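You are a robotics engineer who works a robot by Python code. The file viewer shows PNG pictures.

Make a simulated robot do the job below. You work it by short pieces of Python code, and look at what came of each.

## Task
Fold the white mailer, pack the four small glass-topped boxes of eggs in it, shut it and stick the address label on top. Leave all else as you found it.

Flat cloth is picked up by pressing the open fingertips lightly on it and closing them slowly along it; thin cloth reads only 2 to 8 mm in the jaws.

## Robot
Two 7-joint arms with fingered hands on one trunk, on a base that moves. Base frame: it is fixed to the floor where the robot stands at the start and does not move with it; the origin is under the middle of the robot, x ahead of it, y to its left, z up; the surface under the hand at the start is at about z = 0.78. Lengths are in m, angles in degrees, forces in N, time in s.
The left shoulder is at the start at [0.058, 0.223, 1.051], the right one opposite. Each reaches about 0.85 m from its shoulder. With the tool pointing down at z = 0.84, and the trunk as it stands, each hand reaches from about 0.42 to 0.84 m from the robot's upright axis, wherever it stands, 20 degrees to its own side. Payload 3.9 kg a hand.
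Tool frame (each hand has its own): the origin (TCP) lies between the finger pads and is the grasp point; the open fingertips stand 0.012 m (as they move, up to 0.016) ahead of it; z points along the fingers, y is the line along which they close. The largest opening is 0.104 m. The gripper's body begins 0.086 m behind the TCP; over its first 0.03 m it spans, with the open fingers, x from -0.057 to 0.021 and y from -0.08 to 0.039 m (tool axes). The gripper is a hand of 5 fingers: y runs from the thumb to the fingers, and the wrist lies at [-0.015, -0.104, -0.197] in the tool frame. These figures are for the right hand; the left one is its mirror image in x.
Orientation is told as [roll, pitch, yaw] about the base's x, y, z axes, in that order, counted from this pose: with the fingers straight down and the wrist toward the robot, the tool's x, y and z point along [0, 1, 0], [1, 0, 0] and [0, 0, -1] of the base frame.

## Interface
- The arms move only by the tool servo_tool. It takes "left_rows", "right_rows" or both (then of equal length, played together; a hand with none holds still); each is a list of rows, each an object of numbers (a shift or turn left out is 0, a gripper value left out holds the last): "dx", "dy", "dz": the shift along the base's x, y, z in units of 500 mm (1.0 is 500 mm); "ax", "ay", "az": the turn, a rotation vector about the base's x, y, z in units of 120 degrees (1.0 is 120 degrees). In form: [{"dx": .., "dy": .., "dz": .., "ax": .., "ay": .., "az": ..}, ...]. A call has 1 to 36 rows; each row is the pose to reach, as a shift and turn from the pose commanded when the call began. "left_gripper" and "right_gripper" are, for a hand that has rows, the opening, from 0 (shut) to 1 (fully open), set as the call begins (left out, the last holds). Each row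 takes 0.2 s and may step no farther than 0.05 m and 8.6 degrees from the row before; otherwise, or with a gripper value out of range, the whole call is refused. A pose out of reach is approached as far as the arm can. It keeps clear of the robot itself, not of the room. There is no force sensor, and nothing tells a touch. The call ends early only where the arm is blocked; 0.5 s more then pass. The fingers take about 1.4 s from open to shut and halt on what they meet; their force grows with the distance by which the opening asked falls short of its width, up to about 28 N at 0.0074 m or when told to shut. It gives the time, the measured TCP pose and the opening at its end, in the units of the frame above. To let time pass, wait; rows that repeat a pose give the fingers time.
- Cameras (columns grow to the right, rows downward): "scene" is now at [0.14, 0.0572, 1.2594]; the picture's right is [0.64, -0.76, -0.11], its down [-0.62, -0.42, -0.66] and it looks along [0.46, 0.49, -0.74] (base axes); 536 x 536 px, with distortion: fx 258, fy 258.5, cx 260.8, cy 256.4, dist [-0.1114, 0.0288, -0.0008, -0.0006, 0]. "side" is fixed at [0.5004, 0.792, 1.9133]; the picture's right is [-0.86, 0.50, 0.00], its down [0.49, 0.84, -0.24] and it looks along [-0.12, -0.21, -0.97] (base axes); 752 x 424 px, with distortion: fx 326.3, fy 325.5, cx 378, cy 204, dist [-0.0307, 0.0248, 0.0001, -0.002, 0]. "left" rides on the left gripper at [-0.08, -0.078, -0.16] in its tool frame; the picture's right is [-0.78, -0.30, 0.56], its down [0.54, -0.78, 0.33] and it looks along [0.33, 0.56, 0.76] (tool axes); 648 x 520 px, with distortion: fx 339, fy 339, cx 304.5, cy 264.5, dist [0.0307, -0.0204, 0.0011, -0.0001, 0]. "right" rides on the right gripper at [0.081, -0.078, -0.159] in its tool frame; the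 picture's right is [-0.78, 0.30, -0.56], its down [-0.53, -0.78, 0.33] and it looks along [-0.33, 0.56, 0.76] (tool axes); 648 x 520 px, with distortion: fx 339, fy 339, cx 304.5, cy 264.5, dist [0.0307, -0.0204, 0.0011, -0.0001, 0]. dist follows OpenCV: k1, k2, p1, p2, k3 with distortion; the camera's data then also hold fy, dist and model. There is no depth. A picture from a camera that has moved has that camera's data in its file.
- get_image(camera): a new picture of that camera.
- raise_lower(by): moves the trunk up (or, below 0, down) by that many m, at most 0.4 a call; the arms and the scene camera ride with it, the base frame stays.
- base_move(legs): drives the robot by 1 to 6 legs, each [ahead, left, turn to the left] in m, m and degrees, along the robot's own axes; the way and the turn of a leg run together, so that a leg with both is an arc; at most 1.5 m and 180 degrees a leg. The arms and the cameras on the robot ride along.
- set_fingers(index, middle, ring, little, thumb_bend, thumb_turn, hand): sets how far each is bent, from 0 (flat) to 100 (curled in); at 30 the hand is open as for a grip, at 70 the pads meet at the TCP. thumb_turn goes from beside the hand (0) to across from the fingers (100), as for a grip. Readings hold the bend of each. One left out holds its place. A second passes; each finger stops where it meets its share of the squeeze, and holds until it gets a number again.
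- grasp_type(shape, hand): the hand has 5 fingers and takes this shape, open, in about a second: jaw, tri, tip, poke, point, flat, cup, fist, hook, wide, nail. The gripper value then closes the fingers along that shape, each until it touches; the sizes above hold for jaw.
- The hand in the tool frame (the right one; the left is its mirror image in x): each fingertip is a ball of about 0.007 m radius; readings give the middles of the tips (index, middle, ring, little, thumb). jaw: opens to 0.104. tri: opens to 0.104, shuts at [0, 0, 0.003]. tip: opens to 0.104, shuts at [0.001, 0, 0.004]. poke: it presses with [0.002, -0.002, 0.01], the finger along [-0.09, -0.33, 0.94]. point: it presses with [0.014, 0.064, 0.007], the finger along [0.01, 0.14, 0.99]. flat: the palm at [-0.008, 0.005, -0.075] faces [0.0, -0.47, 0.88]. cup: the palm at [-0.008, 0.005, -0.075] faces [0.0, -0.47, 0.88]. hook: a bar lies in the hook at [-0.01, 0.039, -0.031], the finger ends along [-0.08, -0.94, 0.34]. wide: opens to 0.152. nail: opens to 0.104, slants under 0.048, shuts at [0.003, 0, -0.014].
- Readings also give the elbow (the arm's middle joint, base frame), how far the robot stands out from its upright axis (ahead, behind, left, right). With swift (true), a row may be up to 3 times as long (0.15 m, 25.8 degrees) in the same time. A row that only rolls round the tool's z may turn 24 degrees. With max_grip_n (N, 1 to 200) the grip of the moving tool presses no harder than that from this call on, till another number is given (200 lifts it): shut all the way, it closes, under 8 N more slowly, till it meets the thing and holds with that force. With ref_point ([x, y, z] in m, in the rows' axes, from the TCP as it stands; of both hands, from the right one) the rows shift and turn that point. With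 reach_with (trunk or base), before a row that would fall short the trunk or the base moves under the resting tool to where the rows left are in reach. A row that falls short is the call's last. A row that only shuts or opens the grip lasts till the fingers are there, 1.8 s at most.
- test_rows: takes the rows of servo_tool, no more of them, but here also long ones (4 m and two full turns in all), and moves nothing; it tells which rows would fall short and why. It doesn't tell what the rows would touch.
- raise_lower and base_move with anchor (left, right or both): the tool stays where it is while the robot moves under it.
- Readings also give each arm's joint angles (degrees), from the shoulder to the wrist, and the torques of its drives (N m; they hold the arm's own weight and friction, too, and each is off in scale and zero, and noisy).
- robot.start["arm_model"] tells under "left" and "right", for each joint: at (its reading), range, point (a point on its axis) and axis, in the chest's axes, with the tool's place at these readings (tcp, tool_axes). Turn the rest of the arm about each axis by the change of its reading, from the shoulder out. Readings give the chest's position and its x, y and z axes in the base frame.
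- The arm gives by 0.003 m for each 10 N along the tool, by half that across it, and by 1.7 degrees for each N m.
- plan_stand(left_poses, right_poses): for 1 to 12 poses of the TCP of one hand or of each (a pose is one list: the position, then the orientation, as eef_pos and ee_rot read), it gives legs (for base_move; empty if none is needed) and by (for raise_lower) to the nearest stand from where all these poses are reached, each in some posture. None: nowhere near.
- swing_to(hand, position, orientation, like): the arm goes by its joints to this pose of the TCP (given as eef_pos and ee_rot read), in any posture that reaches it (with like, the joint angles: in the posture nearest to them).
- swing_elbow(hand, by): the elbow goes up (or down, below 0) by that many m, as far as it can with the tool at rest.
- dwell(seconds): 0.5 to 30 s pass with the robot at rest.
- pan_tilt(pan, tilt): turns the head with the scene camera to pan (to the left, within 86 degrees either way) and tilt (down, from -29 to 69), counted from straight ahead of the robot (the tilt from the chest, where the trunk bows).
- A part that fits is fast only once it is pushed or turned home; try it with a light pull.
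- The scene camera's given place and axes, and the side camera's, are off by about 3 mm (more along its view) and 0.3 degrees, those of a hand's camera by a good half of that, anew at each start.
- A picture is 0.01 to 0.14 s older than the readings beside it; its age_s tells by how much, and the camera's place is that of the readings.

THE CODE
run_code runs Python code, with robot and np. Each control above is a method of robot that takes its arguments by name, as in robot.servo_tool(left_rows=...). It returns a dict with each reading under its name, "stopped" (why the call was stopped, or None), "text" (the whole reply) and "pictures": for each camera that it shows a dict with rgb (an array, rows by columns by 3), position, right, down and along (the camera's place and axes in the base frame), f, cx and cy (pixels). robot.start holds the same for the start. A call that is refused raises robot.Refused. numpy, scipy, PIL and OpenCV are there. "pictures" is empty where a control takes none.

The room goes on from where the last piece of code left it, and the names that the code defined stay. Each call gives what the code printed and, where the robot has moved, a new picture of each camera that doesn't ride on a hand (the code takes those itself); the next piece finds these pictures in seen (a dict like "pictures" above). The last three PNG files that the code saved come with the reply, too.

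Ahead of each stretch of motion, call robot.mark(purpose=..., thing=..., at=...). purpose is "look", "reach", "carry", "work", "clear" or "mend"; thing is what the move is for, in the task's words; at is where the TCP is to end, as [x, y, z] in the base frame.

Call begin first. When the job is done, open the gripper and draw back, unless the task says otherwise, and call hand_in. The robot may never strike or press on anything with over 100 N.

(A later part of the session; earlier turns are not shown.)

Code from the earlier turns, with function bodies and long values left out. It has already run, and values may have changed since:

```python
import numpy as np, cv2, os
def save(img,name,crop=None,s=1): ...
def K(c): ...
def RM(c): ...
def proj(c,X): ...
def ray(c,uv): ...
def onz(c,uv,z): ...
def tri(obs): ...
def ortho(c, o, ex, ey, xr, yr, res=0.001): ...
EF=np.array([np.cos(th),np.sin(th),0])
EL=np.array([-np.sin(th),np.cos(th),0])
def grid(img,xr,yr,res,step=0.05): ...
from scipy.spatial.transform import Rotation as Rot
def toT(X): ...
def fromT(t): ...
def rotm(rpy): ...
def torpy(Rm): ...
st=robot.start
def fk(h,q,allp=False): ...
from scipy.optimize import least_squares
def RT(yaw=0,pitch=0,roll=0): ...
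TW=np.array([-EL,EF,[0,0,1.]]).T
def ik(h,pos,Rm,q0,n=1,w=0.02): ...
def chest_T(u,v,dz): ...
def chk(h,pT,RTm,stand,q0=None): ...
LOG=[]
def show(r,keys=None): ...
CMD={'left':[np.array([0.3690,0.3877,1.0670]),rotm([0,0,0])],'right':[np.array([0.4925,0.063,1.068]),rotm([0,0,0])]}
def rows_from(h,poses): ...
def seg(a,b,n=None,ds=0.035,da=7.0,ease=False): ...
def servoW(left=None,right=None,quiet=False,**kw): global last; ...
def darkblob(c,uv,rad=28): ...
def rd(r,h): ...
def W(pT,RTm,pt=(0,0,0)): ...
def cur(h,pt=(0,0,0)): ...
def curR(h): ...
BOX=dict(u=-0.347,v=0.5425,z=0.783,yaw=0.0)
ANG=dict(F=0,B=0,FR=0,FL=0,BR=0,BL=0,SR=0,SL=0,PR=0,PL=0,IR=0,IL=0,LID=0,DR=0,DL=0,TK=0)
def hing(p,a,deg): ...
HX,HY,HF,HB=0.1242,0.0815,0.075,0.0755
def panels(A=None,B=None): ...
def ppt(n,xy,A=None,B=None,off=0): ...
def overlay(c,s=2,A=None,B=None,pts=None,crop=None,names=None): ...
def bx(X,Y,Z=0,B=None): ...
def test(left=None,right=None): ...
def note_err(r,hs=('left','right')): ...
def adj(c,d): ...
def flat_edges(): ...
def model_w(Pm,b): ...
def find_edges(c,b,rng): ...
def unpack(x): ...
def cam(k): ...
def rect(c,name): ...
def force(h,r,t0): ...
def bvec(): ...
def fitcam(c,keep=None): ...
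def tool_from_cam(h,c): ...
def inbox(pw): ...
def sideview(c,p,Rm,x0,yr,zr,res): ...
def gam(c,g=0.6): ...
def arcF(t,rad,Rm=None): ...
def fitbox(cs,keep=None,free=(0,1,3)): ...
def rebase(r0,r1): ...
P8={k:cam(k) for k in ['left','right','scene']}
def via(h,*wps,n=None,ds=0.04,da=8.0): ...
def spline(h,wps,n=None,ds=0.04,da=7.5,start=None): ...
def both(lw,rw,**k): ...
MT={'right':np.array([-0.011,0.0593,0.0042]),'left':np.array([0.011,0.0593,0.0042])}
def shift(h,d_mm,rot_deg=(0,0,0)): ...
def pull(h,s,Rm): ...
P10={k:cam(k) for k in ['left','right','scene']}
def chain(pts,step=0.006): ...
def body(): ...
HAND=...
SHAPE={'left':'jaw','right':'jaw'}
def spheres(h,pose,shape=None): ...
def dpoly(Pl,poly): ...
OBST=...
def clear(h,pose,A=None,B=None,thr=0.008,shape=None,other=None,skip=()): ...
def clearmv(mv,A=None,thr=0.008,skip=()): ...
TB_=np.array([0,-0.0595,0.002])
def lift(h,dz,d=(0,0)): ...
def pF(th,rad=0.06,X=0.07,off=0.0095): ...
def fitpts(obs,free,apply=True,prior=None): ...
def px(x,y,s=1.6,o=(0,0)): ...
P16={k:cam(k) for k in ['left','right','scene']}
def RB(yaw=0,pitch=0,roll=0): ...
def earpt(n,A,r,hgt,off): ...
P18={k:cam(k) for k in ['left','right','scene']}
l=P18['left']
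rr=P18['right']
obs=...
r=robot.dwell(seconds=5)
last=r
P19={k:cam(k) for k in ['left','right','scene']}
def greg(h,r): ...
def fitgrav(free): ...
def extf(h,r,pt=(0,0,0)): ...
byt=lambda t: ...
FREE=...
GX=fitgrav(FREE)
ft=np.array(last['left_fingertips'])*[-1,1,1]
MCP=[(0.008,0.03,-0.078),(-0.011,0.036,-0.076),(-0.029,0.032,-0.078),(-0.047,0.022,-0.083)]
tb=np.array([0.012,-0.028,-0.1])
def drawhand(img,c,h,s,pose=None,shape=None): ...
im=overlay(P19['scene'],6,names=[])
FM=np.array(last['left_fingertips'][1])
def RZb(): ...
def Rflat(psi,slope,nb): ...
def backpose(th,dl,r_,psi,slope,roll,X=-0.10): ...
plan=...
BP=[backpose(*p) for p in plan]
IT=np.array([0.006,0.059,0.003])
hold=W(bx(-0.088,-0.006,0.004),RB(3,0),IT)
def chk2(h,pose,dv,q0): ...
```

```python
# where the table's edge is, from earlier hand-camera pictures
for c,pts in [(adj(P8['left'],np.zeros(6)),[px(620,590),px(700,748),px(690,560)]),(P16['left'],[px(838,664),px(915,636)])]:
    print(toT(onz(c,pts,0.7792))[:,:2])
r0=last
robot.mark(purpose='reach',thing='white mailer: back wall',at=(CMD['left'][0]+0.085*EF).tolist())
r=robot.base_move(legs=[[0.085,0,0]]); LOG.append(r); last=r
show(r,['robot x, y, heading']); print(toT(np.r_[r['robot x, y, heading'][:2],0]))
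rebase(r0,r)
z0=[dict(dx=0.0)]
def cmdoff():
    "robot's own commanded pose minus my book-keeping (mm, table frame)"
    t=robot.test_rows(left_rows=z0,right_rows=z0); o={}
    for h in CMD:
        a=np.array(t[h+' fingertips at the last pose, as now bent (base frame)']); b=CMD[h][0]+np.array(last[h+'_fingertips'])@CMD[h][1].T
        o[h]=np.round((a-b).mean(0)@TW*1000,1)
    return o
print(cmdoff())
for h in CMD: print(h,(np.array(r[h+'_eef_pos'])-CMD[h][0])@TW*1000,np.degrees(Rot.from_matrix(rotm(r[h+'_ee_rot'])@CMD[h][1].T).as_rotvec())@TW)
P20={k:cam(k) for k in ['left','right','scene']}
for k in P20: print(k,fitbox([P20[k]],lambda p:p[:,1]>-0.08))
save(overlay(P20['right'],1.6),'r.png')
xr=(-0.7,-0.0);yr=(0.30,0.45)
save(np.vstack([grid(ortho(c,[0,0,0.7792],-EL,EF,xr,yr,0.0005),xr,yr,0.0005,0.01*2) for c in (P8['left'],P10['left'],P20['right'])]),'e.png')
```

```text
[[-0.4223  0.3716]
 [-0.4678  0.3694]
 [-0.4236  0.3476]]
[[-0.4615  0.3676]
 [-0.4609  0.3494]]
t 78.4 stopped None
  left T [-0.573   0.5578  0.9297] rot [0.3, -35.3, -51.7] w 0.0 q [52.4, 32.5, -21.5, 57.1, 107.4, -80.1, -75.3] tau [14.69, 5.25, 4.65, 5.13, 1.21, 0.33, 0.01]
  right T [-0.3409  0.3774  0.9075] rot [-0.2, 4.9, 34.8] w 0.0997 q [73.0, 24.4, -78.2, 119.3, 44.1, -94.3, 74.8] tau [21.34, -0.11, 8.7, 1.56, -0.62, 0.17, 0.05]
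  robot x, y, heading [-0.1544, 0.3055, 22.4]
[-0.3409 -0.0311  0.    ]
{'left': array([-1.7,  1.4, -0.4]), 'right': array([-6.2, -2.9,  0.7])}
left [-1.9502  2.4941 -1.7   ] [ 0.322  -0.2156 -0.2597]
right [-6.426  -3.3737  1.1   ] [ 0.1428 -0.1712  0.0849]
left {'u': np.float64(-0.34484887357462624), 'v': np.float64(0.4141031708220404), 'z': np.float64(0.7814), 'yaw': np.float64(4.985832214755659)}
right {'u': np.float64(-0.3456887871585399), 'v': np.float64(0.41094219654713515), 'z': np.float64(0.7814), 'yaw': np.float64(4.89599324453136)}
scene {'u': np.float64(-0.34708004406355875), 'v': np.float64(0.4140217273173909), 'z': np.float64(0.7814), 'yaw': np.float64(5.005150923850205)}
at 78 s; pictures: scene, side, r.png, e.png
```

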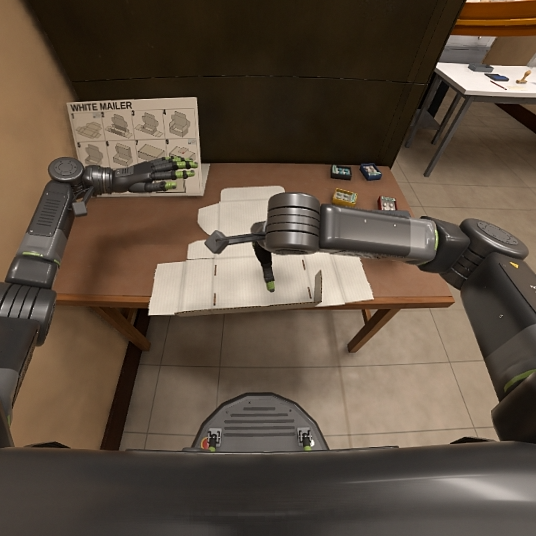

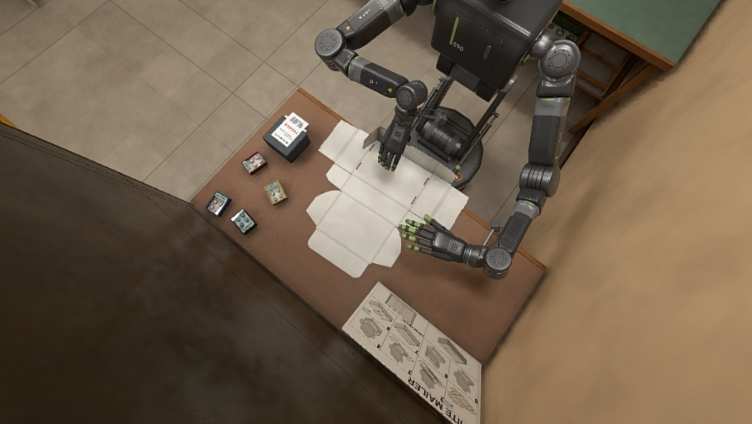

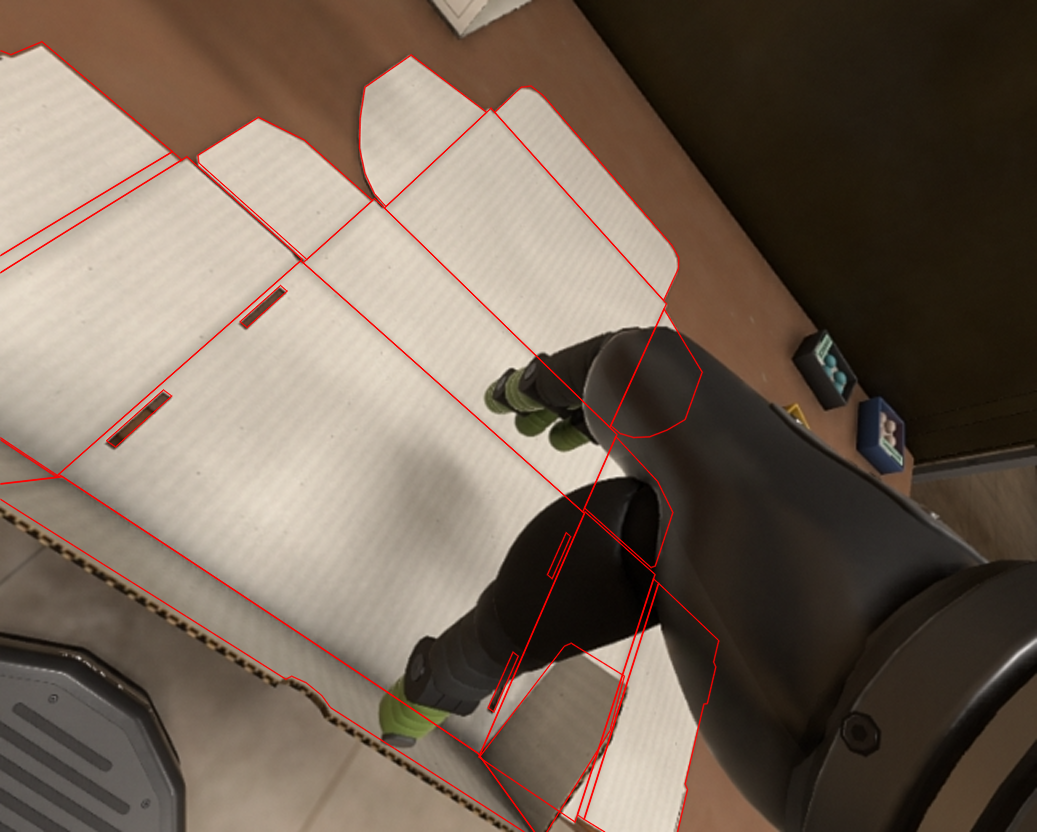

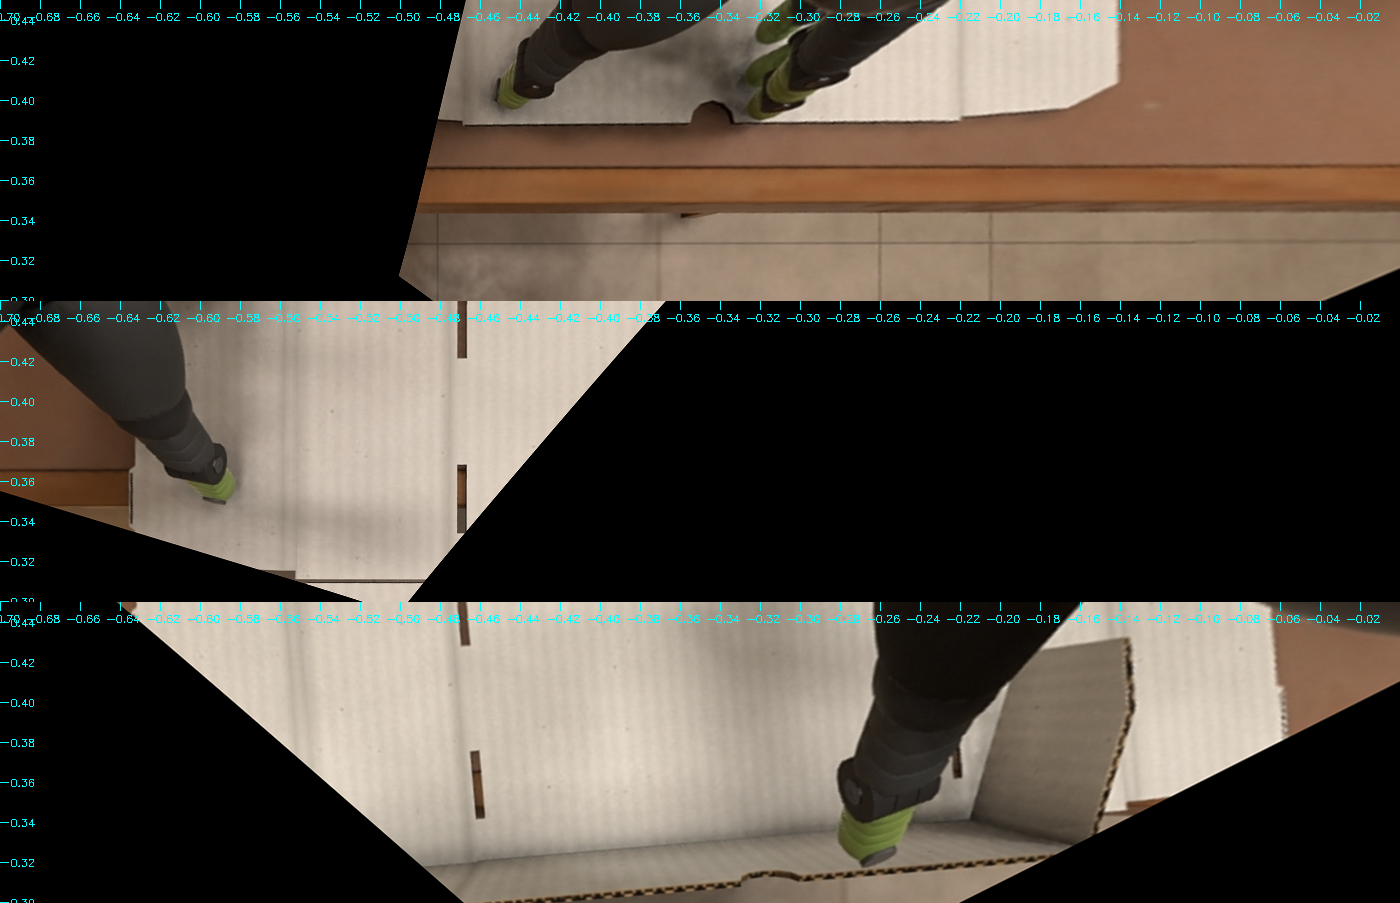

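```python
shift('right',(-4.2,-1.0,2.2),(0.1,-0.15,0.1)); shift('left',(-1.5,1.5,-0.6),(0.3,-0.2,-0.2))
OBST['table']=([-0.977,0.348,0.72],[0.162,0.95,0.7792])
BOX.update(u=-0.346,v=0.4128,yaw=4.9); ANG.update(F=71)
Rh=RT(0,-3)
rp=spline('right',[W([-0.312,0.385,0.86],RT(4,-3),MT['right']),W([-0.297,0.356,0.80],Rh,MT['right']),W([-0.297,0.349,0.7915],Rh,MT['right'])])
rp+=[W([-0.297,v,0.7915],Rh,MT['right']) for v in (0.342,0.333,0.324,0.317,0.3145)]
tilt=[W([-0.297,v,z],Rh,MT['right']) for v,z in ((0.3145,0.7875),(0.314,0.784),(0.3135,0.781),(0.313,0.778))]
FMl=FM
lw=[W([-0.50,0.59,0.93],Rflat(-76,3,(0,-0.7,-0.7)),FM),W([-0.53,0.60,0.89],Rflat(-76,8,(0,-1,0)),FM),W([-0.56,0.60,0.84],Rflat(-76,12,(0,-0.7,0.7)),FM),W([-0.58,0.605,0.80],Rflat(-75,13,(0,-0.1,1)),FM)]
lp=spline('left',lw,da=8.3)
n=len(lp); print(n,len(rp))
rp2=spline('right',[W([-0.312,0.385,0.86],RT(4,-3),MT['right']),W([-0.297,0.356,0.80],Rh,MT['right']),W([-0.297,0.349,0.7915],Rh,MT['right'])],n=n-9)+rp[-5:]+tilt
mv=dict(left=lp,right=rp2); print(len(rp2)); test(**mv); clearmv(dict(left=lp,right=rp2[:n-9]),thr=0.005)
```

```text
22 9
22
left hand would fall short: row 18, 19, 20, 21, 22 (row 18: the arm is stretched; short by 0.012 m and 8.0 degrees; the last pose is in reach with the trunk moved by -0.1 m; with reach_with the robot looks for a place from which the rows are in reach)
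left fingertips at the last pose, as now bent (base frame): [[0.361, 0.783, 0.81], [0.35, 0.762, 0.799], [0.327, 0.755, 0.801], [0.295, 0.758, 0.808], [0.354, 0.834, 0.828]]
right fingertips at the last pose, as now bent (base frame): [[0.173, 0.408, 0.778], [0.179, 0.392, 0.777], [0.187, 0.377, 0.781], [0.19, 0.362, 0.8], [0.065, 0.359, 0.786]]
12 right {'index-base': 4, 'middle-base': 3}
13 right {'index-base': 4, 'middle-base': 3}
14 right {'index-base': 4, 'middle-base': 3}
15 right {'index-base': 4, 'middle-base': 3}
16 right {'index-base': 4, 'middle-base': 3}
17 right {'index-base': 4, 'middle-base': 3}
18 right {'index-base': 4, 'middle-base': 3}
19 right {'index-base': 4, 'middle-base': 3}
20 right {'index-base': 4, 'middle-base': 3}
21 right {'index-base': 4, 'middle-base': 3}
at 78 s; pictures: scene, side
```

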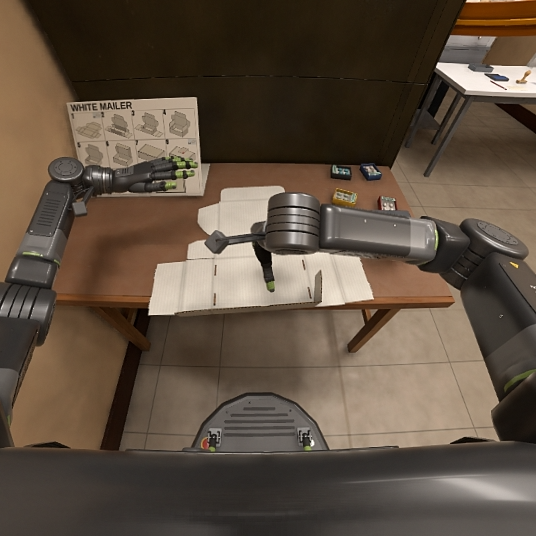

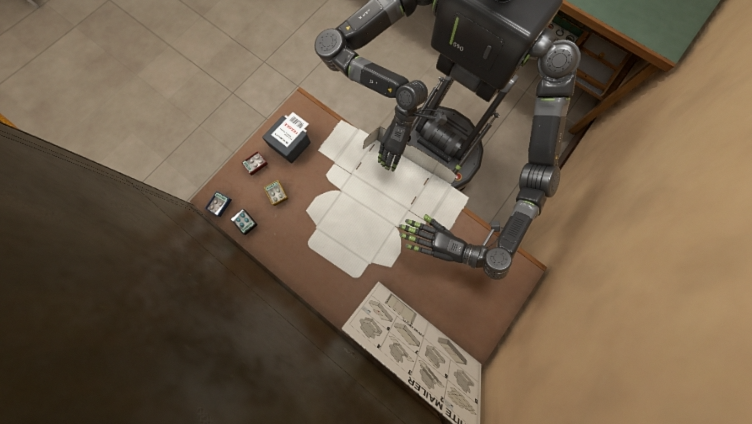

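```python
def RflatT(psi,slope,roll): return Rflat(psi-BOX['yaw'],slope,(0,-np.sin(np.radians(roll)),np.cos(np.radians(roll))))
def tilted(B,beta):
    B=dict(B); d=B['v']-0.348; b=np.radians(beta); B['v']=0.348+d*np.cos(b)-0.0022*np.sin(b); B['z']=0.7792+d*np.sin(b)+0.0022*np.cos(b); B['rx']=beta; return B
Bp=dict(u=-0.342,v=0.3875,z=0.7814,yaw=0.7); Bt=tilted(Bp,18); At=dict(ANG,B=-9,LID=-4,DL=-1,TK=-1)
print(ppt('B',(-0.11,HY),At,Bt),ppt('LID',(-0.11,HY+0.15),At,Bt),ppt('DL',(-0.17,HY+0.125),At,Bt),ppt('BL',(-0.2,HY+0.05),At,Bt))
ent=W([-0.555,0.585,0.800],RflatT(-69,16,8),FM); ins=W([-0.445,0.612,0.806],RflatT(-69,14,8),FM)
for p in [ent]+seg(ent,ins,4): print(clear('left',p,At,Bt,thr=0.006))
lw=[W([-0.50,0.58,0.93],RflatT(-71,4,135),FM),W([-0.52,0.58,0.89],RflatT(-70,9,90),FM),W([-0.545,0.582,0.845],RflatT(-69,14,45),FM),ent]
lp=spline('left',lw,da=8.3); test(left=lp+seg(ent,ins,4))
```

```text
[-0.4529  0.461   0.8187] [-0.4548  0.6098  0.837 ] [-0.5144  0.5843  0.8338] [-0.5435  0.5093  0.8265]
{}
{}
{}
{'index-DL': 0, 'middle-DL': 5, 'thumb-DL': 2}
{'palm-BL': 4, 'index-DL': -8, 'middle-DL': -3, 'ring-DL': -2, 'little-BL': 4, 'little-DL': -1, 'thumb-DL': -8}
every row is in reach
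left fingertips at the last pose, as now bent (base frame): [[0.416, 0.659, 0.817], [0.406, 0.639, 0.805], [0.384, 0.632, 0.806], [0.351, 0.634, 0.813], [0.409, 0.71, 0.837]]
at 78 s; pictures: scene, side
```

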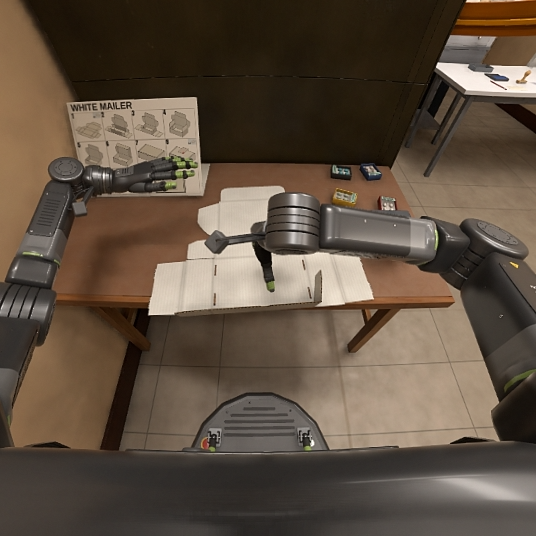

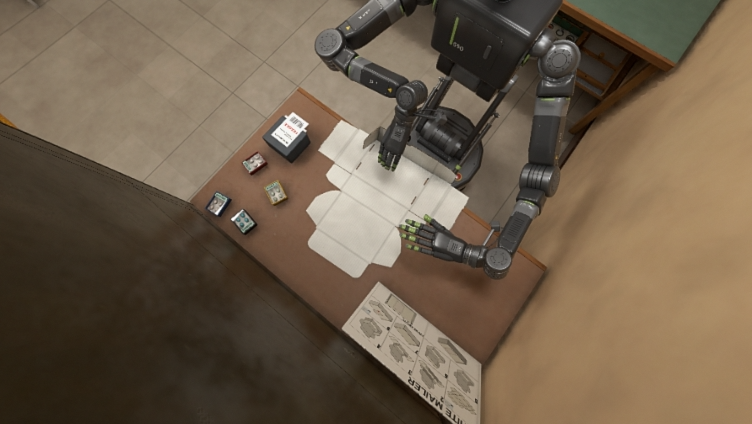

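```python
ent=W([-0.558,0.584,0.799],RflatT(-69,16,2),FM)
lw=[W([-0.50,0.58,0.93],RflatT(-71,4,135),FM),W([-0.525,0.58,0.89],RflatT(-70,9,90),FM),W([-0.55,0.582,0.845],RflatT(-69,14,45),FM),ent]
lp=spline('left',lw,da=8.3); n=len(lp)
tilt=[W([-0.297,v,z],Rh,MT['right']) for v,z in ((0.3145,0.7875),(0.314,0.784),(0.3135,0.780),(0.313,0.7765))]
rp2=spline('right',[W([-0.312,0.385,0.86],RT(4,-3),MT['right']),W([-0.297,0.356,0.80],Rh,MT['right']),W([-0.297,0.349,0.7915],Rh,MT['right'])],n=n-10)+rp[-5:]+tilt
test(left=lp,right=rp2+[rp2[-1]])
robot.mark(purpose='work',thing='white mailer: tip it over the table edge to get under the lid',at=rp2[-1][0].tolist())
r=servoW(left=lp,right=rp2); print(extf('left',r),extf('right',r,MT['right']),r['right_fingertips'])
P21={k:cam(k) for k in ['left','right','scene']}
save(overlay(P21['left'],1.6,At,Bt),'l.png'); save(overlay(P21['right'],1.6,At,Bt),'r.png'); save(overlay(P21['scene'],5,At,Bt,crop=(120,150,390,340)),'s.png')
```

```text
every row is in reach
left fingertips at the last pose, as now bent (base frame): [[0.349, 0.755, 0.808], [0.339, 0.734, 0.798], [0.316, 0.726, 0.801], [0.284, 0.728, 0.812], [0.342, 0.806, 0.826]]
right fingertips at the last pose, as now bent (base frame): [[0.173, 0.408, 0.776], [0.179, 0.392, 0.775], [0.187, 0.377, 0.779], [0.19, 0.362, 0.798], [0.065, 0.359, 0.785]]
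left err [ 0.8497 -1.8649 -0.3765] rot [-0.0978 -0.0416  0.0998] w 0.0 q [48.5, 30.6, -30.4, 33.5, 132.7, -80.6, 73.3]
right err [-2.3875 -1.6165 -0.0978] rot [-0.  -0.  -0.1] w 0.1 q [53.9, 25.4, -96.8, 132.4, 14.4, -105.4, 100.8]
[ 0.7  0.5 -0.5] [-0.7  0.4  3.4] [[0.0063, 0.059, 0.0033], [-0.011, 0.0584, 0.004], [-0.0284, 0.0606, 0.0004], [-0.0435, 0.057, -0.019], [-0.0002, -0.0591, 0.0]]
at 84 s; pictures: scene, side, l.png, r.png, s.png
```

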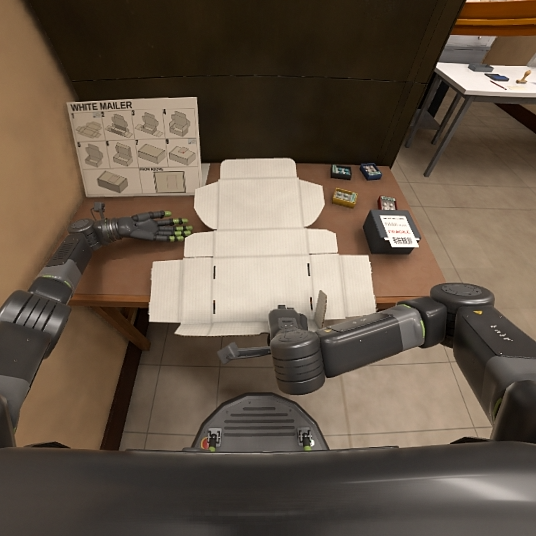

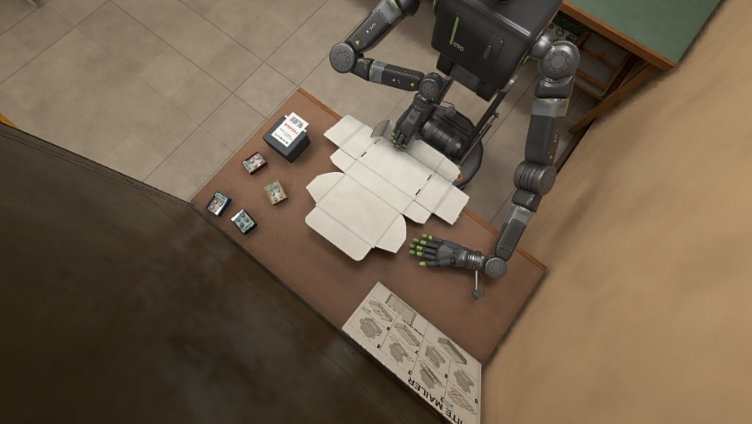

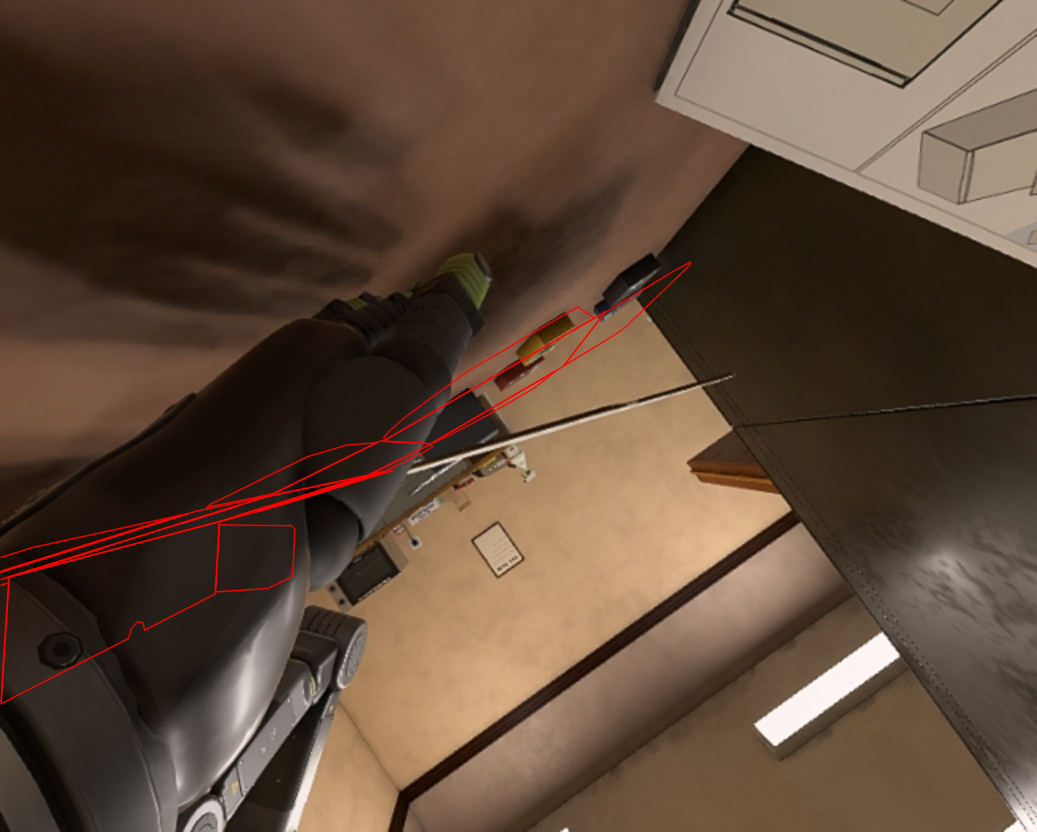

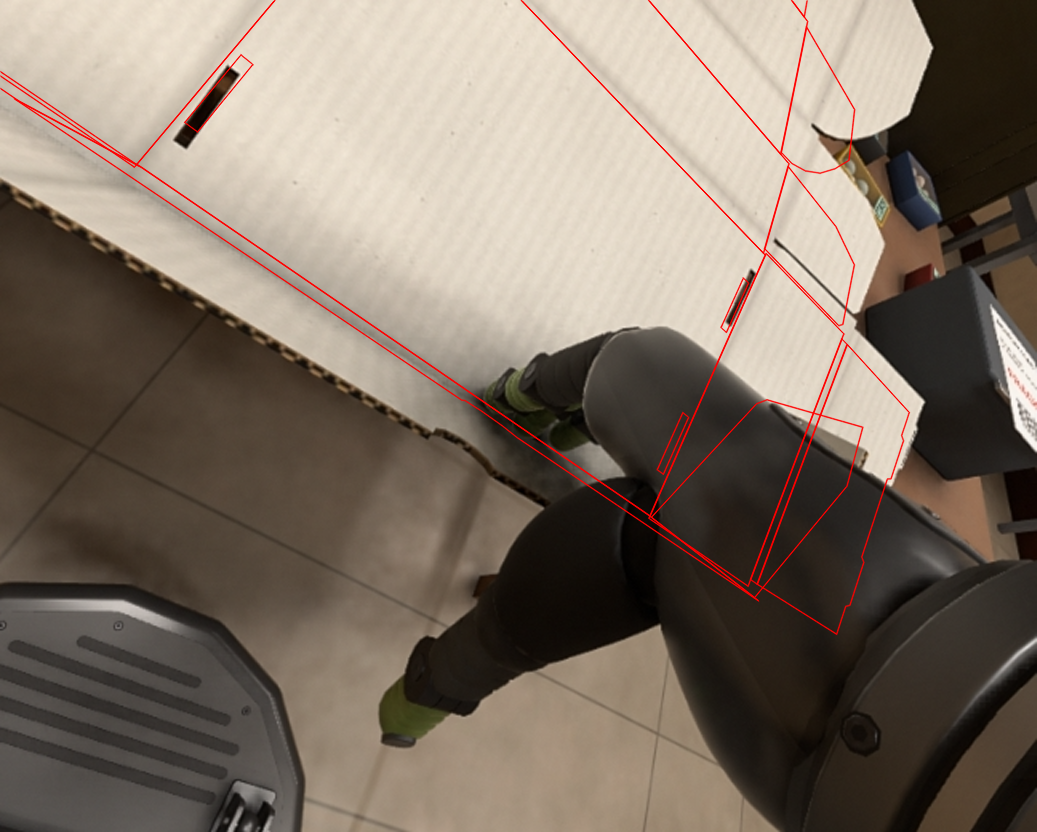

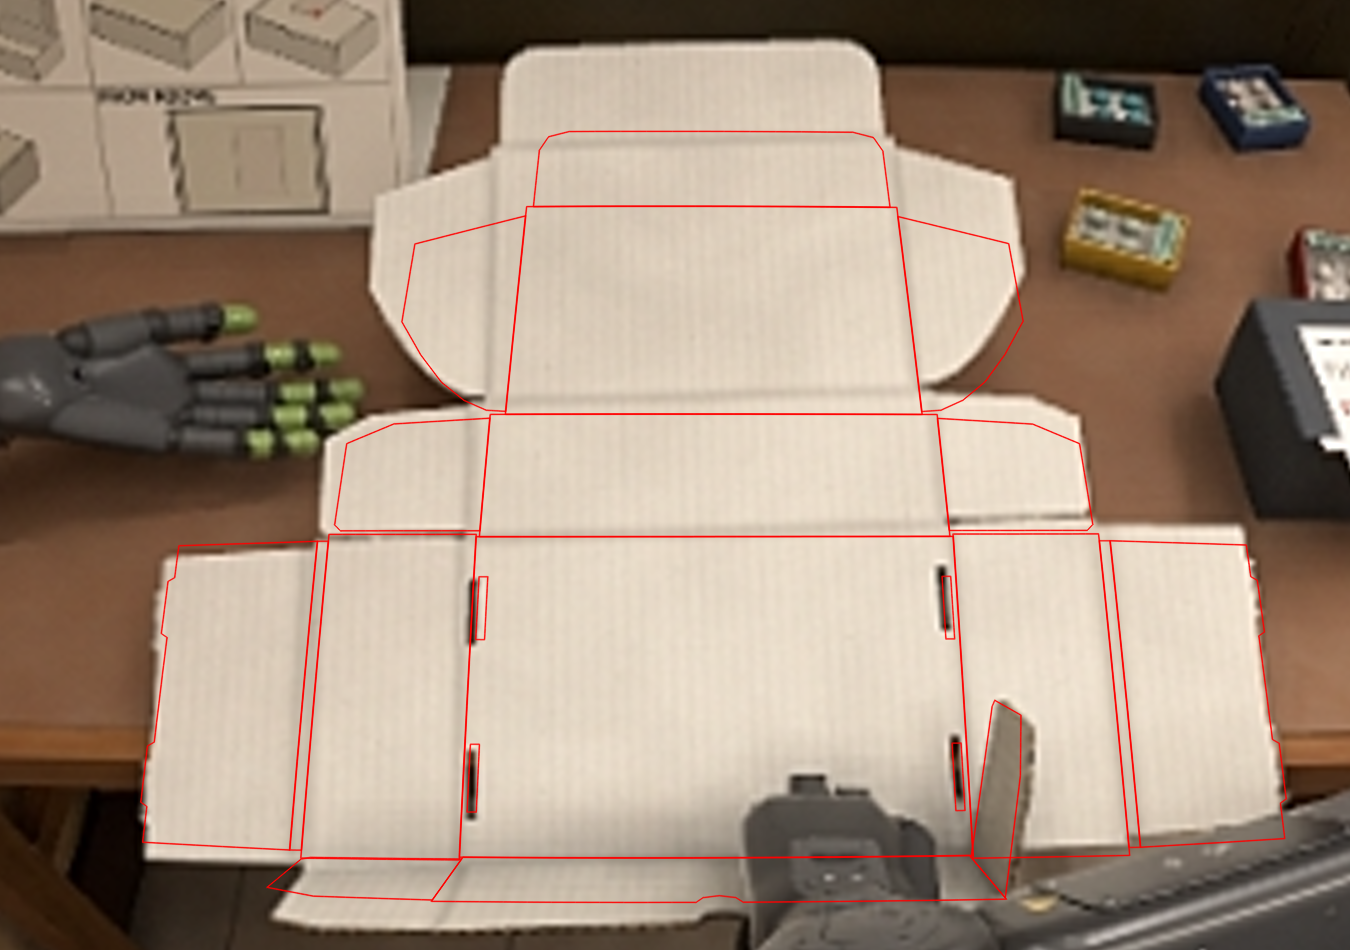

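```python
BOX.update(Bt); s_=P21['scene']; rr=P21['right']; l=P21['left']
ps=lambda x,y:px(x,y,5,(120,150))
obs=[(s_,ps(471,612),'base',(-0.1193,0.0432,0)),(s_,ps(470,785),'base',(-0.1193,-0.0432,0)),(s_,ps(944,598),'base',(0.1193,0.0432,0)),(s_,ps(957,767),'base',(0.1193,-0.0432,0)),(s_,ps(163,557),'IL',(-0.2815,0.0765,0)),(s_,ps(1243,526),'IR',(0.2815,0.0765,0)),(s_,ps(143,859),'IL',(-0.2815,-0.0765,0)),
(s_,ps(376,198),'DL',(-0.18,HY+HB+0.13,0)),(s_,ps(1013,181),'DR',(0.18,HY+HB+0.13,0)),(rr,px(206,107),'base',(-0.1193,-0.0432,0)),(rr,px(740,297),'base',(0.1193,0.0432,0)),(rr,px(932,46),'DR',(0.18,HY+HB+0.13,0)),(rr,px(815,126),'LID',(0.1142,HY+HB+0.001,0)),(rr,px(431,433),'F',(-0.011,-HY-HF)),(rr,px(200,305),'F',(-0.1,-HY-HF),(0.1,-HY-HF)),(l,px(733,376),'TK',(-0.1,HY+HB+0.23),(0.1,HY+HB+0.23))]
fitpts(obs,['u','v','z','yaw','rx','B','F'])
d=np.hypot(BOX['v']-0.348,BOX['z']-0.7792); print(d,np.degrees(np.arctan2(BOX['z']-0.7792,BOX['v']-0.348)))
print(ppt('LID',(-0.11,HY+0.15)),ppt('DL',(-0.18,HY+0.16)),ppt('BL',(-0.2,HY+0.05)))
```

```text
{'u': -0.344, 'v': 0.382, 'z': 0.7943, 'yaw': 2.4576, 'rx': 25.4716, 'B': -6.9157, 'F': 71.882} res [ 0.1  0.6  0.3  0.9 -0.   0.9 -0.5  1.6 -1.1  0.1  0.1  0.8  0.4  0.9 -0.1 -0.6 -0.5  0.5  1.2 -0.3  0.6  0.1 -0.6  0.9 -1.1 -2.  -1.   1.8  2.
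  0.9]
0.037210677234828564 23.977370756325758
[-0.4631  0.5929  0.8771] [-0.5335  0.5993  0.8803] [-0.549   0.4943  0.8453]
at 84 s; pictures: none, as the robot has not moved
```

```python
Btilt=dict(BOX); Atilt=dict(ANG)
BOX.clear(); BOX.update(u=-0.344,v=0.385,z=0.7814,yaw=2.4); ANG.update(B=0,F=72)
ins=W(bx(-0.10,0.226,0.019),Rflat(-72,13,(0,-0.1,1)),FM)
lp=seg(CMD['left'],ins,4)
for p in lp: print(clear('left',p,Atilt,Btilt,thr=0.006))
hold=W(bx(-0.088,0.0,0.0035),RB(2,12),IT)
rp=[W([-0.297,0.314,0.783],Rh,MT['right']),W([-0.297,0.3155,0.7895],Rh,MT['right']),W([-0.297,0.3175,0.797],Rh,MT['right'])]
rp+=spline('right',[W(bx(0.02,-0.05,0.03),RB(0,1),IT),W(bx(-0.06,-0.012,0.03),RB(2,8),IT),W(bx(-0.088,0.0,0.018),RB(2,12),IT)],start=rp[-1],ds=0.03)
rp+=[W(bx(-0.088,0.0,0.009),RB(2,12),IT),hold]
Bm=tilted(BOX,7)
for p in rp[3:]: print('R',clear('right',p,dict(ANG,B=2),Bm,thr=0.004))
print(clear('right',hold,dict(ANG,F=80),thr=0.004))
test(left=lp+[lp[-1]]*len(rp),right=[CMD['right']]*4+rp)
```

```text
{}
{}
{}
{}
R {}
R {}
R {'thumb-F': 3}
R {'thumb-F': -8}
R {'thumb-F': -12}
R {'thumb-F': -14, 'index-base': -3, 'middle-base': -4, 'middle-table': 3, 'ring-base': 0}
R {'thumb-F': -14, 'index-base': -8, 'index-table': -1, 'middle-base': -7, 'middle-table': -2, 'ring-base': -5, 'ring-table': 2}
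{'palm-F': -4, 'thumb-F': -5, 'index-base': -4, 'index-table': -1, 'middle-base': -4, 'middle-table': -2, 'ring-base': 0, 'ring-table': 2}
every row is in reach
left fingertips at the last pose, as now bent (base frame): [[0.409, 0.665, 0.812], [0.398, 0.645, 0.8], [0.376, 0.637, 0.801], [0.343, 0.64, 0.809], [0.402, 0.717, 0.828]]
right fingertips at the last pose, as now bent (base frame): [[0.194, 0.543, 0.784], [0.2, 0.527, 0.782], [0.209, 0.512, 0.787], [0.209, 0.496, 0.805], [0.091, 0.486, 0.761]]
at 84 s; pictures: scene, side
```

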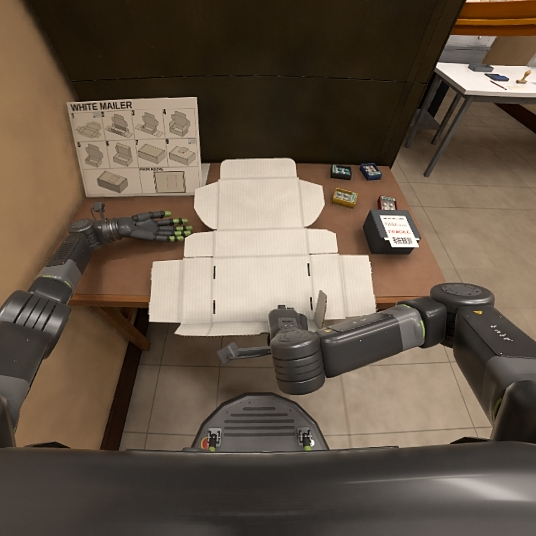

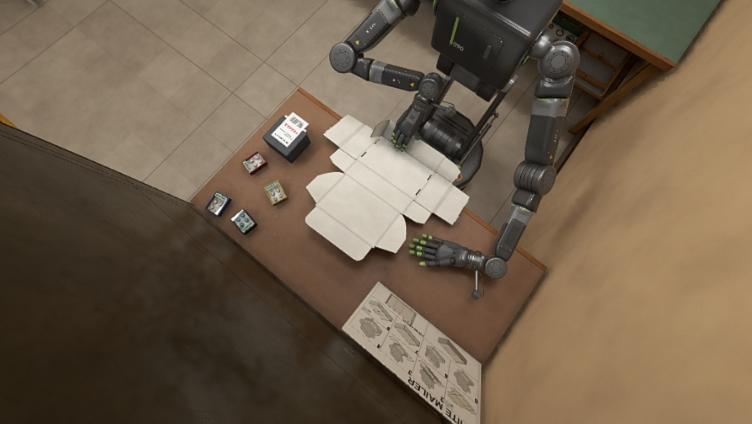

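```python
def body():
    D={}
    D['palm']=np.vstack([chain([(x,0.024,-0.083,0.012),(x,0.005,-0.091,0.0145),(x*0.8-0.003,-0.035,-0.116,0.019)],0.008) for x in (0.008,-0.01,-0.028,-0.045)])
    D['wrist']=chain([(-0.015,-0.05,-0.125,0.028),(-0.015,-0.075,-0.158,0.037),(-0.015,-0.104,-0.197,0.053)],0.015)
    D['cam']=chain([(0.088,-0.089,-0.174,0.028),(0.06,-0.085,-0.17,0.012),(0.0,-0.075,-0.16,0.012)],0.012)
    return D
for k in HAND: HAND[k].update(body())
hold=W(bx(-0.088,0.002,0.0035),RB(2,12),IT)
rp=[W([-0.297,0.314,0.783],Rh,MT['right']),W([-0.297,0.3155,0.7895],Rh,MT['right']),W([-0.297,0.3175,0.797],Rh,MT['right'])]
rp+=spline('right',[W(bx(0.015,-0.052,0.024),RB(0,2),IT),W(bx(-0.06,-0.034,0.022),RB(2,9),IT),W(bx(-0.088,-0.024,0.011),RB(2,12),IT)],start=rp[-1],ds=0.03)
rp+=[W(bx(-0.088,-0.016,0.007),RB(2,12),IT),W(bx(-0.088,-0.006,0.005),RB(2,12),IT),hold]
for p in rp[3:-3]: print('R',clear('right',p,dict(ANG,B=2),Bm,thr=0.004))
robot.mark(purpose='reach',thing='white mailer: back wall and lid',at=lp[-1][0].tolist())
r=servoW(left=lp+[lp[-1]]*len(rp),right=[tuple(CMD['right'])]*4+rp); print(extf('left',r,FM),extf('right',r,MT['right']),r['right_fingertips'],r['left_fingertips'])
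P22={k:cam(k) for k in ['left','right','scene']}
ANG.update(B=8,LID=4,F=82)
save(overlay(P22['left'],1.6),'l.png'); save(overlay(P22['right'],1.6),'r.png'); save(overlay(P22['scene'],5,crop=(120,150,390,340)),'s.png')
```

```text
R {}
R {}
R {}
R {}
R {'thumb-F': 2, 'index-base': 2, 'middle-base': 1}
left err [ 0.6111 -0.0199 -1.5823] rot [ 0.2895 -0.1311  0.1332] w 0.0 q [49.0, 21.4, -32.7, 34.5, 132.9, -72.9, 68.3]
right err [-5.5546 -2.9234  5.9323] rot [ 1.4812  0.307  -0.1558] w 0.0993 q [57.3, 6.5, -101.9, 110.8, 2.0, -100.9, 100.3]
[ 0.4  1.6 -3.3] [ 0.5 -4.9 12.5] [[0.0063, 0.059, 0.0033], [-0.0111, 0.06, 0.003], [-0.0284, 0.0606, 0.0004], [-0.0435, 0.057, -0.019], [-0.0002, -0.0593, 0.0014]] [[-0.0119, 0.0931, -0.0212], [0.0114, 0.1054, -0.0187], [0.0329, 0.0977, -0.0237], [0.0548, 0.0787, -0.039], [-0.041, 0.0566, -0.0465]]
at 87 s; pictures: scene, side, l.png, r.png, s.png
```

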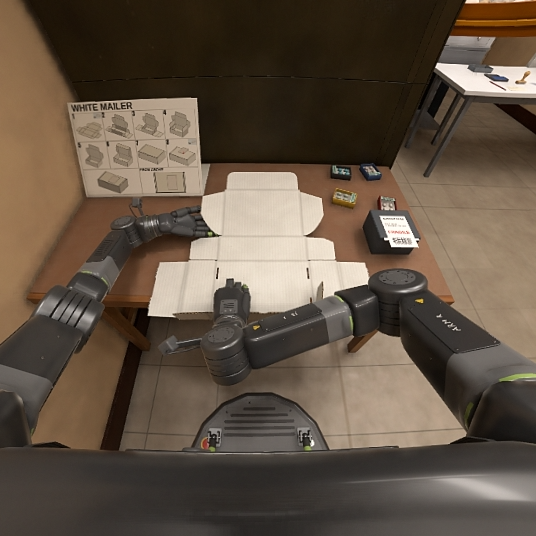

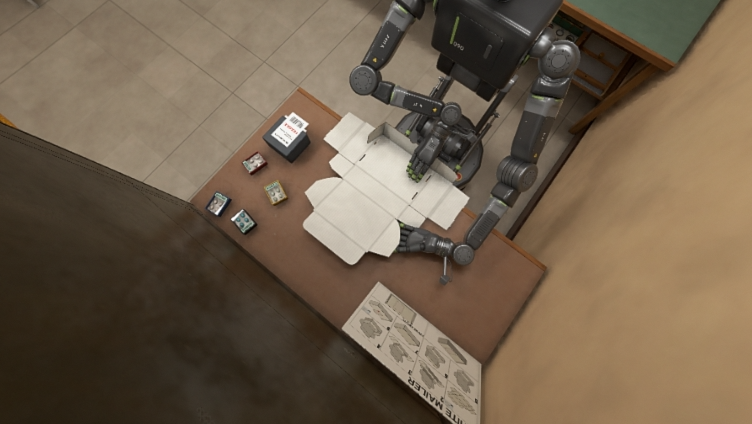

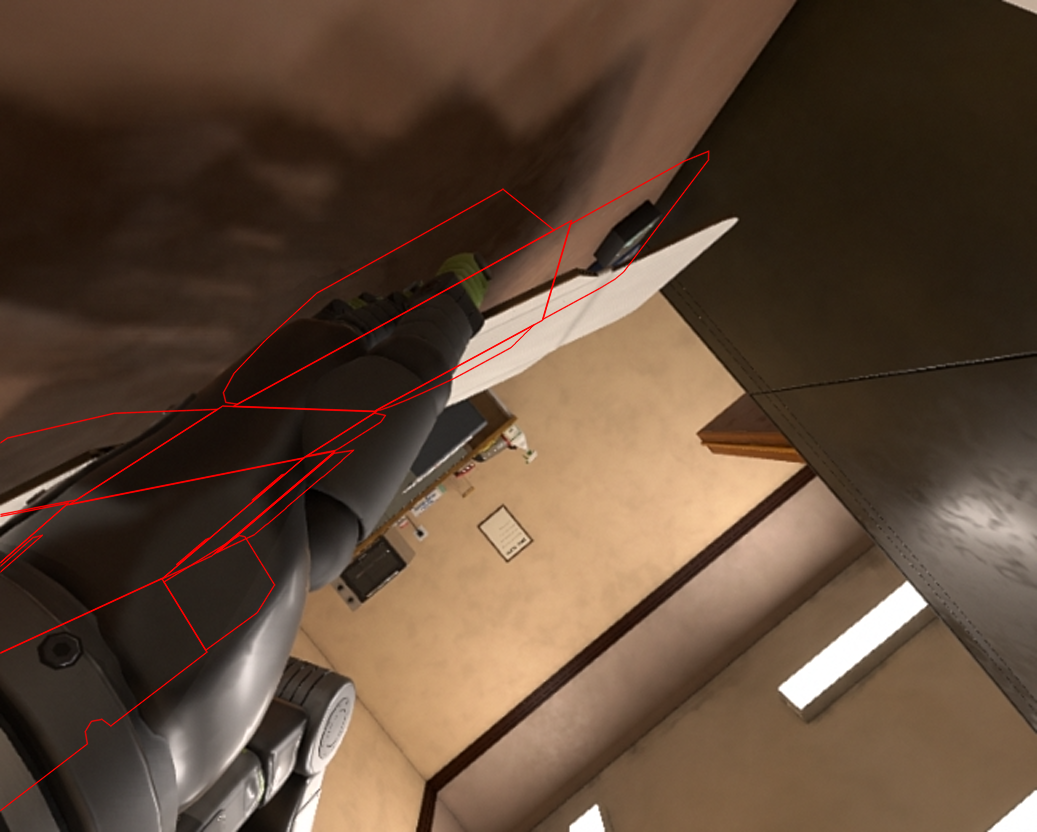

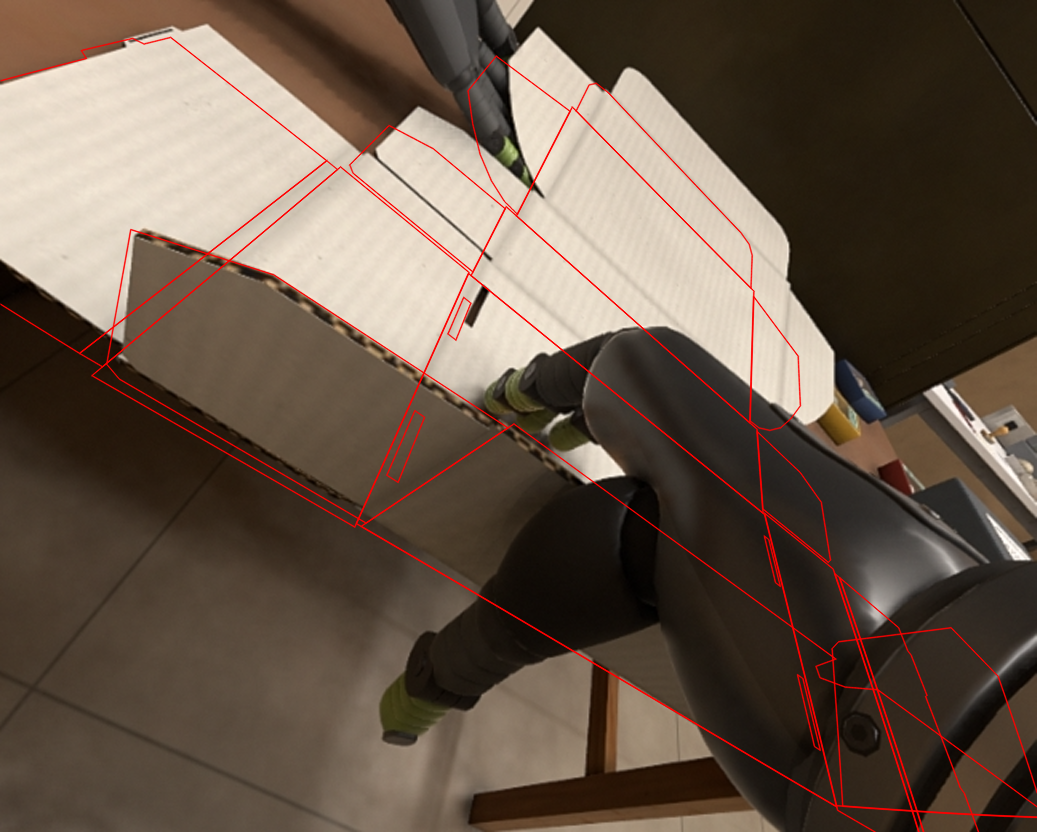

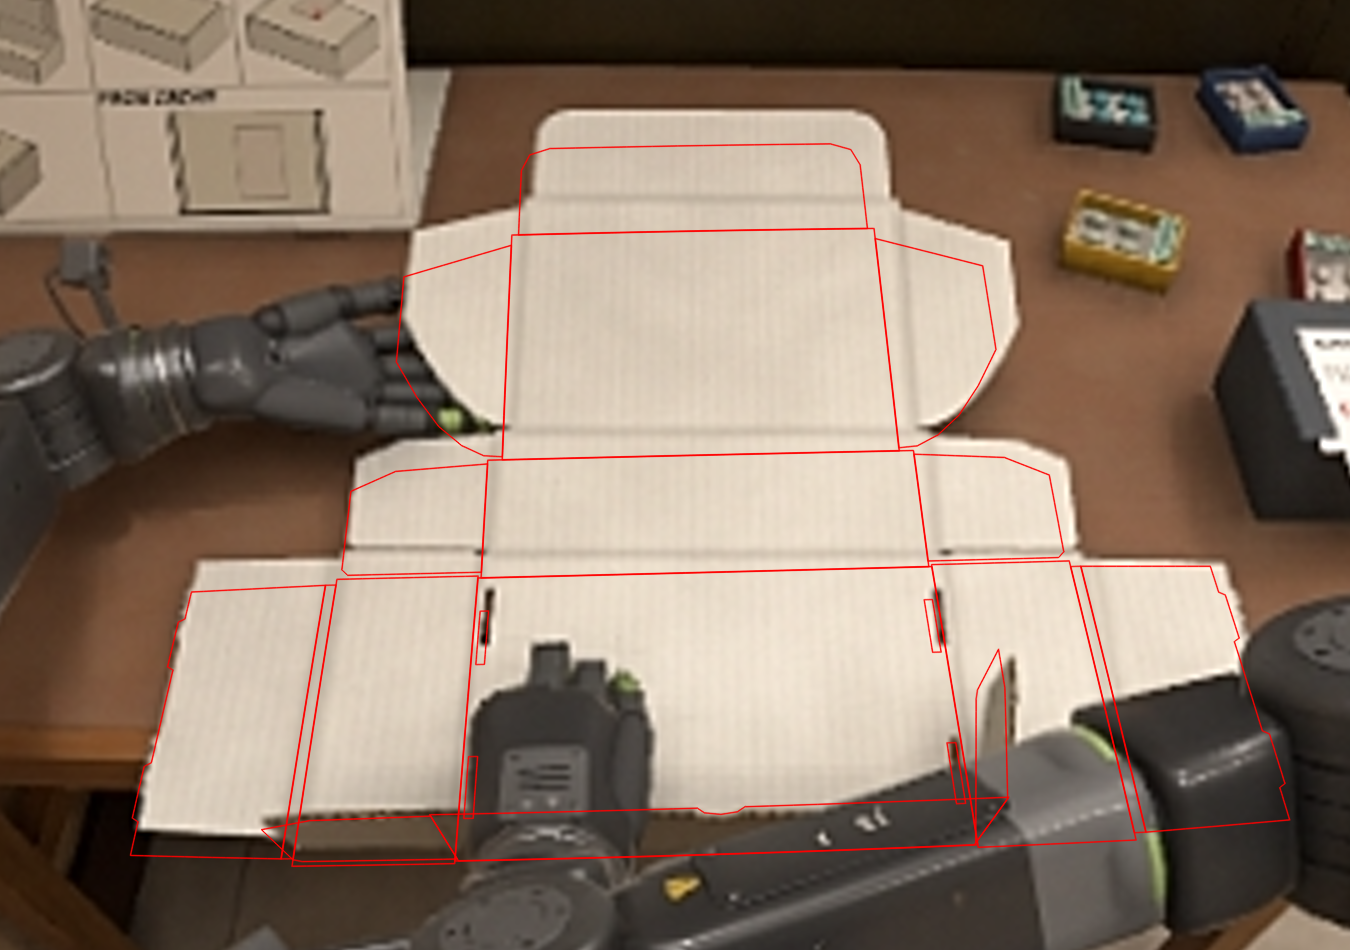

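```python
s_=P22['scene']; rr=P22['right']; l=P22['left']
obs=[(s_,ps(487,616),'base',(-0.1193,0.0432,0)),(s_,ps(939,617),'base',(0.1193,0.0432,0)),(s_,ps(198,562),'IL',(-0.2815,0.0765,0)),(s_,ps(1224,563),'IR',(0.2815,0.0765,0)),(s_,ps(137,829),'IL',(-0.2815,-0.0765,0)),
(s_,ps(414,233),'DL',(-0.18,HY+HB+0.13,0)),(s_,ps(1008,242),'DR',(0.18,HY+HB+0.13,0)),(s_,ps(700,111),'TK',(-0.1,HY+HB+0.23),(0.1,HY+HB+0.23)),(s_,ps(505,428),'LID',(-0.1142,HY+HB+0.001,0)),(s_,ps(920,428),'LID',(0.1142,HY+HB+0.001,0)),
(rr,px(477,306),'base',(-0.1193,0.0432,0)),(rr,px(207,25),'IL',(-0.2815,0.0765,0)),(rr,px(539,29),'DL',(-0.18,HY+HB+0.13,0)),(rr,px(542,196),'LID',(-0.1142,HY+HB+0.001,0)),(rr,px(490,259),'base',(-0.1235,0.0835,0)),(rr,px(418,107),'BL',(-0.1995,HY+0.057,0)),(rr,px(136,235),'FL',(-0.1995,-HY-0.057)),(rr,px(270,282),'FL',(-0.175,-HY-0.0695)),(l,px(738,219),'TK',(-0.1,HY+HB+0.23),(0.1,HY+HB+0.23))]
BOX['rx']=0
A_,B_=fitpts(obs,['u','v','z','yaw','rx','B','LID','DL','F'],apply=False,prior=[60,60,3,60,10,60,60,60,60])
fitpts(obs,['u','v','yaw','B','LID','DL','F'])
save(overlay(P22['right'],1.6),'r.png')
```

```text
{'u': -0.3417, 'v': 0.3904, 'z': 0.7843, 'yaw': 0.6019, 'rx': 3.6559, 'B': 10.7385, 'LID': 0.8545, 'DL': 5.7349, 'F': 78.8905} res [ 0.4  0.1  0.3 -0.   0.5  0.1  0.1 -0.   0.2  0.   0.2 -0.1 -0.  -0.3  0.6  1.5  0.3 -1.   0.4 -0.1 -0.5 -0.9 -0.4 -1.3 -1.1  1.7  1.5  0.2  0.7
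  0.1  0.   1.5 -0.8 -1.5  0.6 -0.2]
{'u': -0.3421, 'v': 0.3973, 'yaw': 0.769, 'B': 20.0337, 'LID': -4.6145, 'DL': 5.4529, 'F': 69.1938} res [ 0.7 -0.8 -0.5 -1.2  1.7 -0.1 -1.7 -0.7  0.5 -2.6  0.1 -0.8 -0.7 -1.3  1.3  1.4 -0.7 -1.5 -0.8 -3.  -0.4  0.2  8.3 -2.1 -1.6  1.   0.1 -4.6  3.5
 -0.6  0.9  2.6 -2.5 -2.9  1.5 -0.5]
at 87 s; pictures: r.png
```

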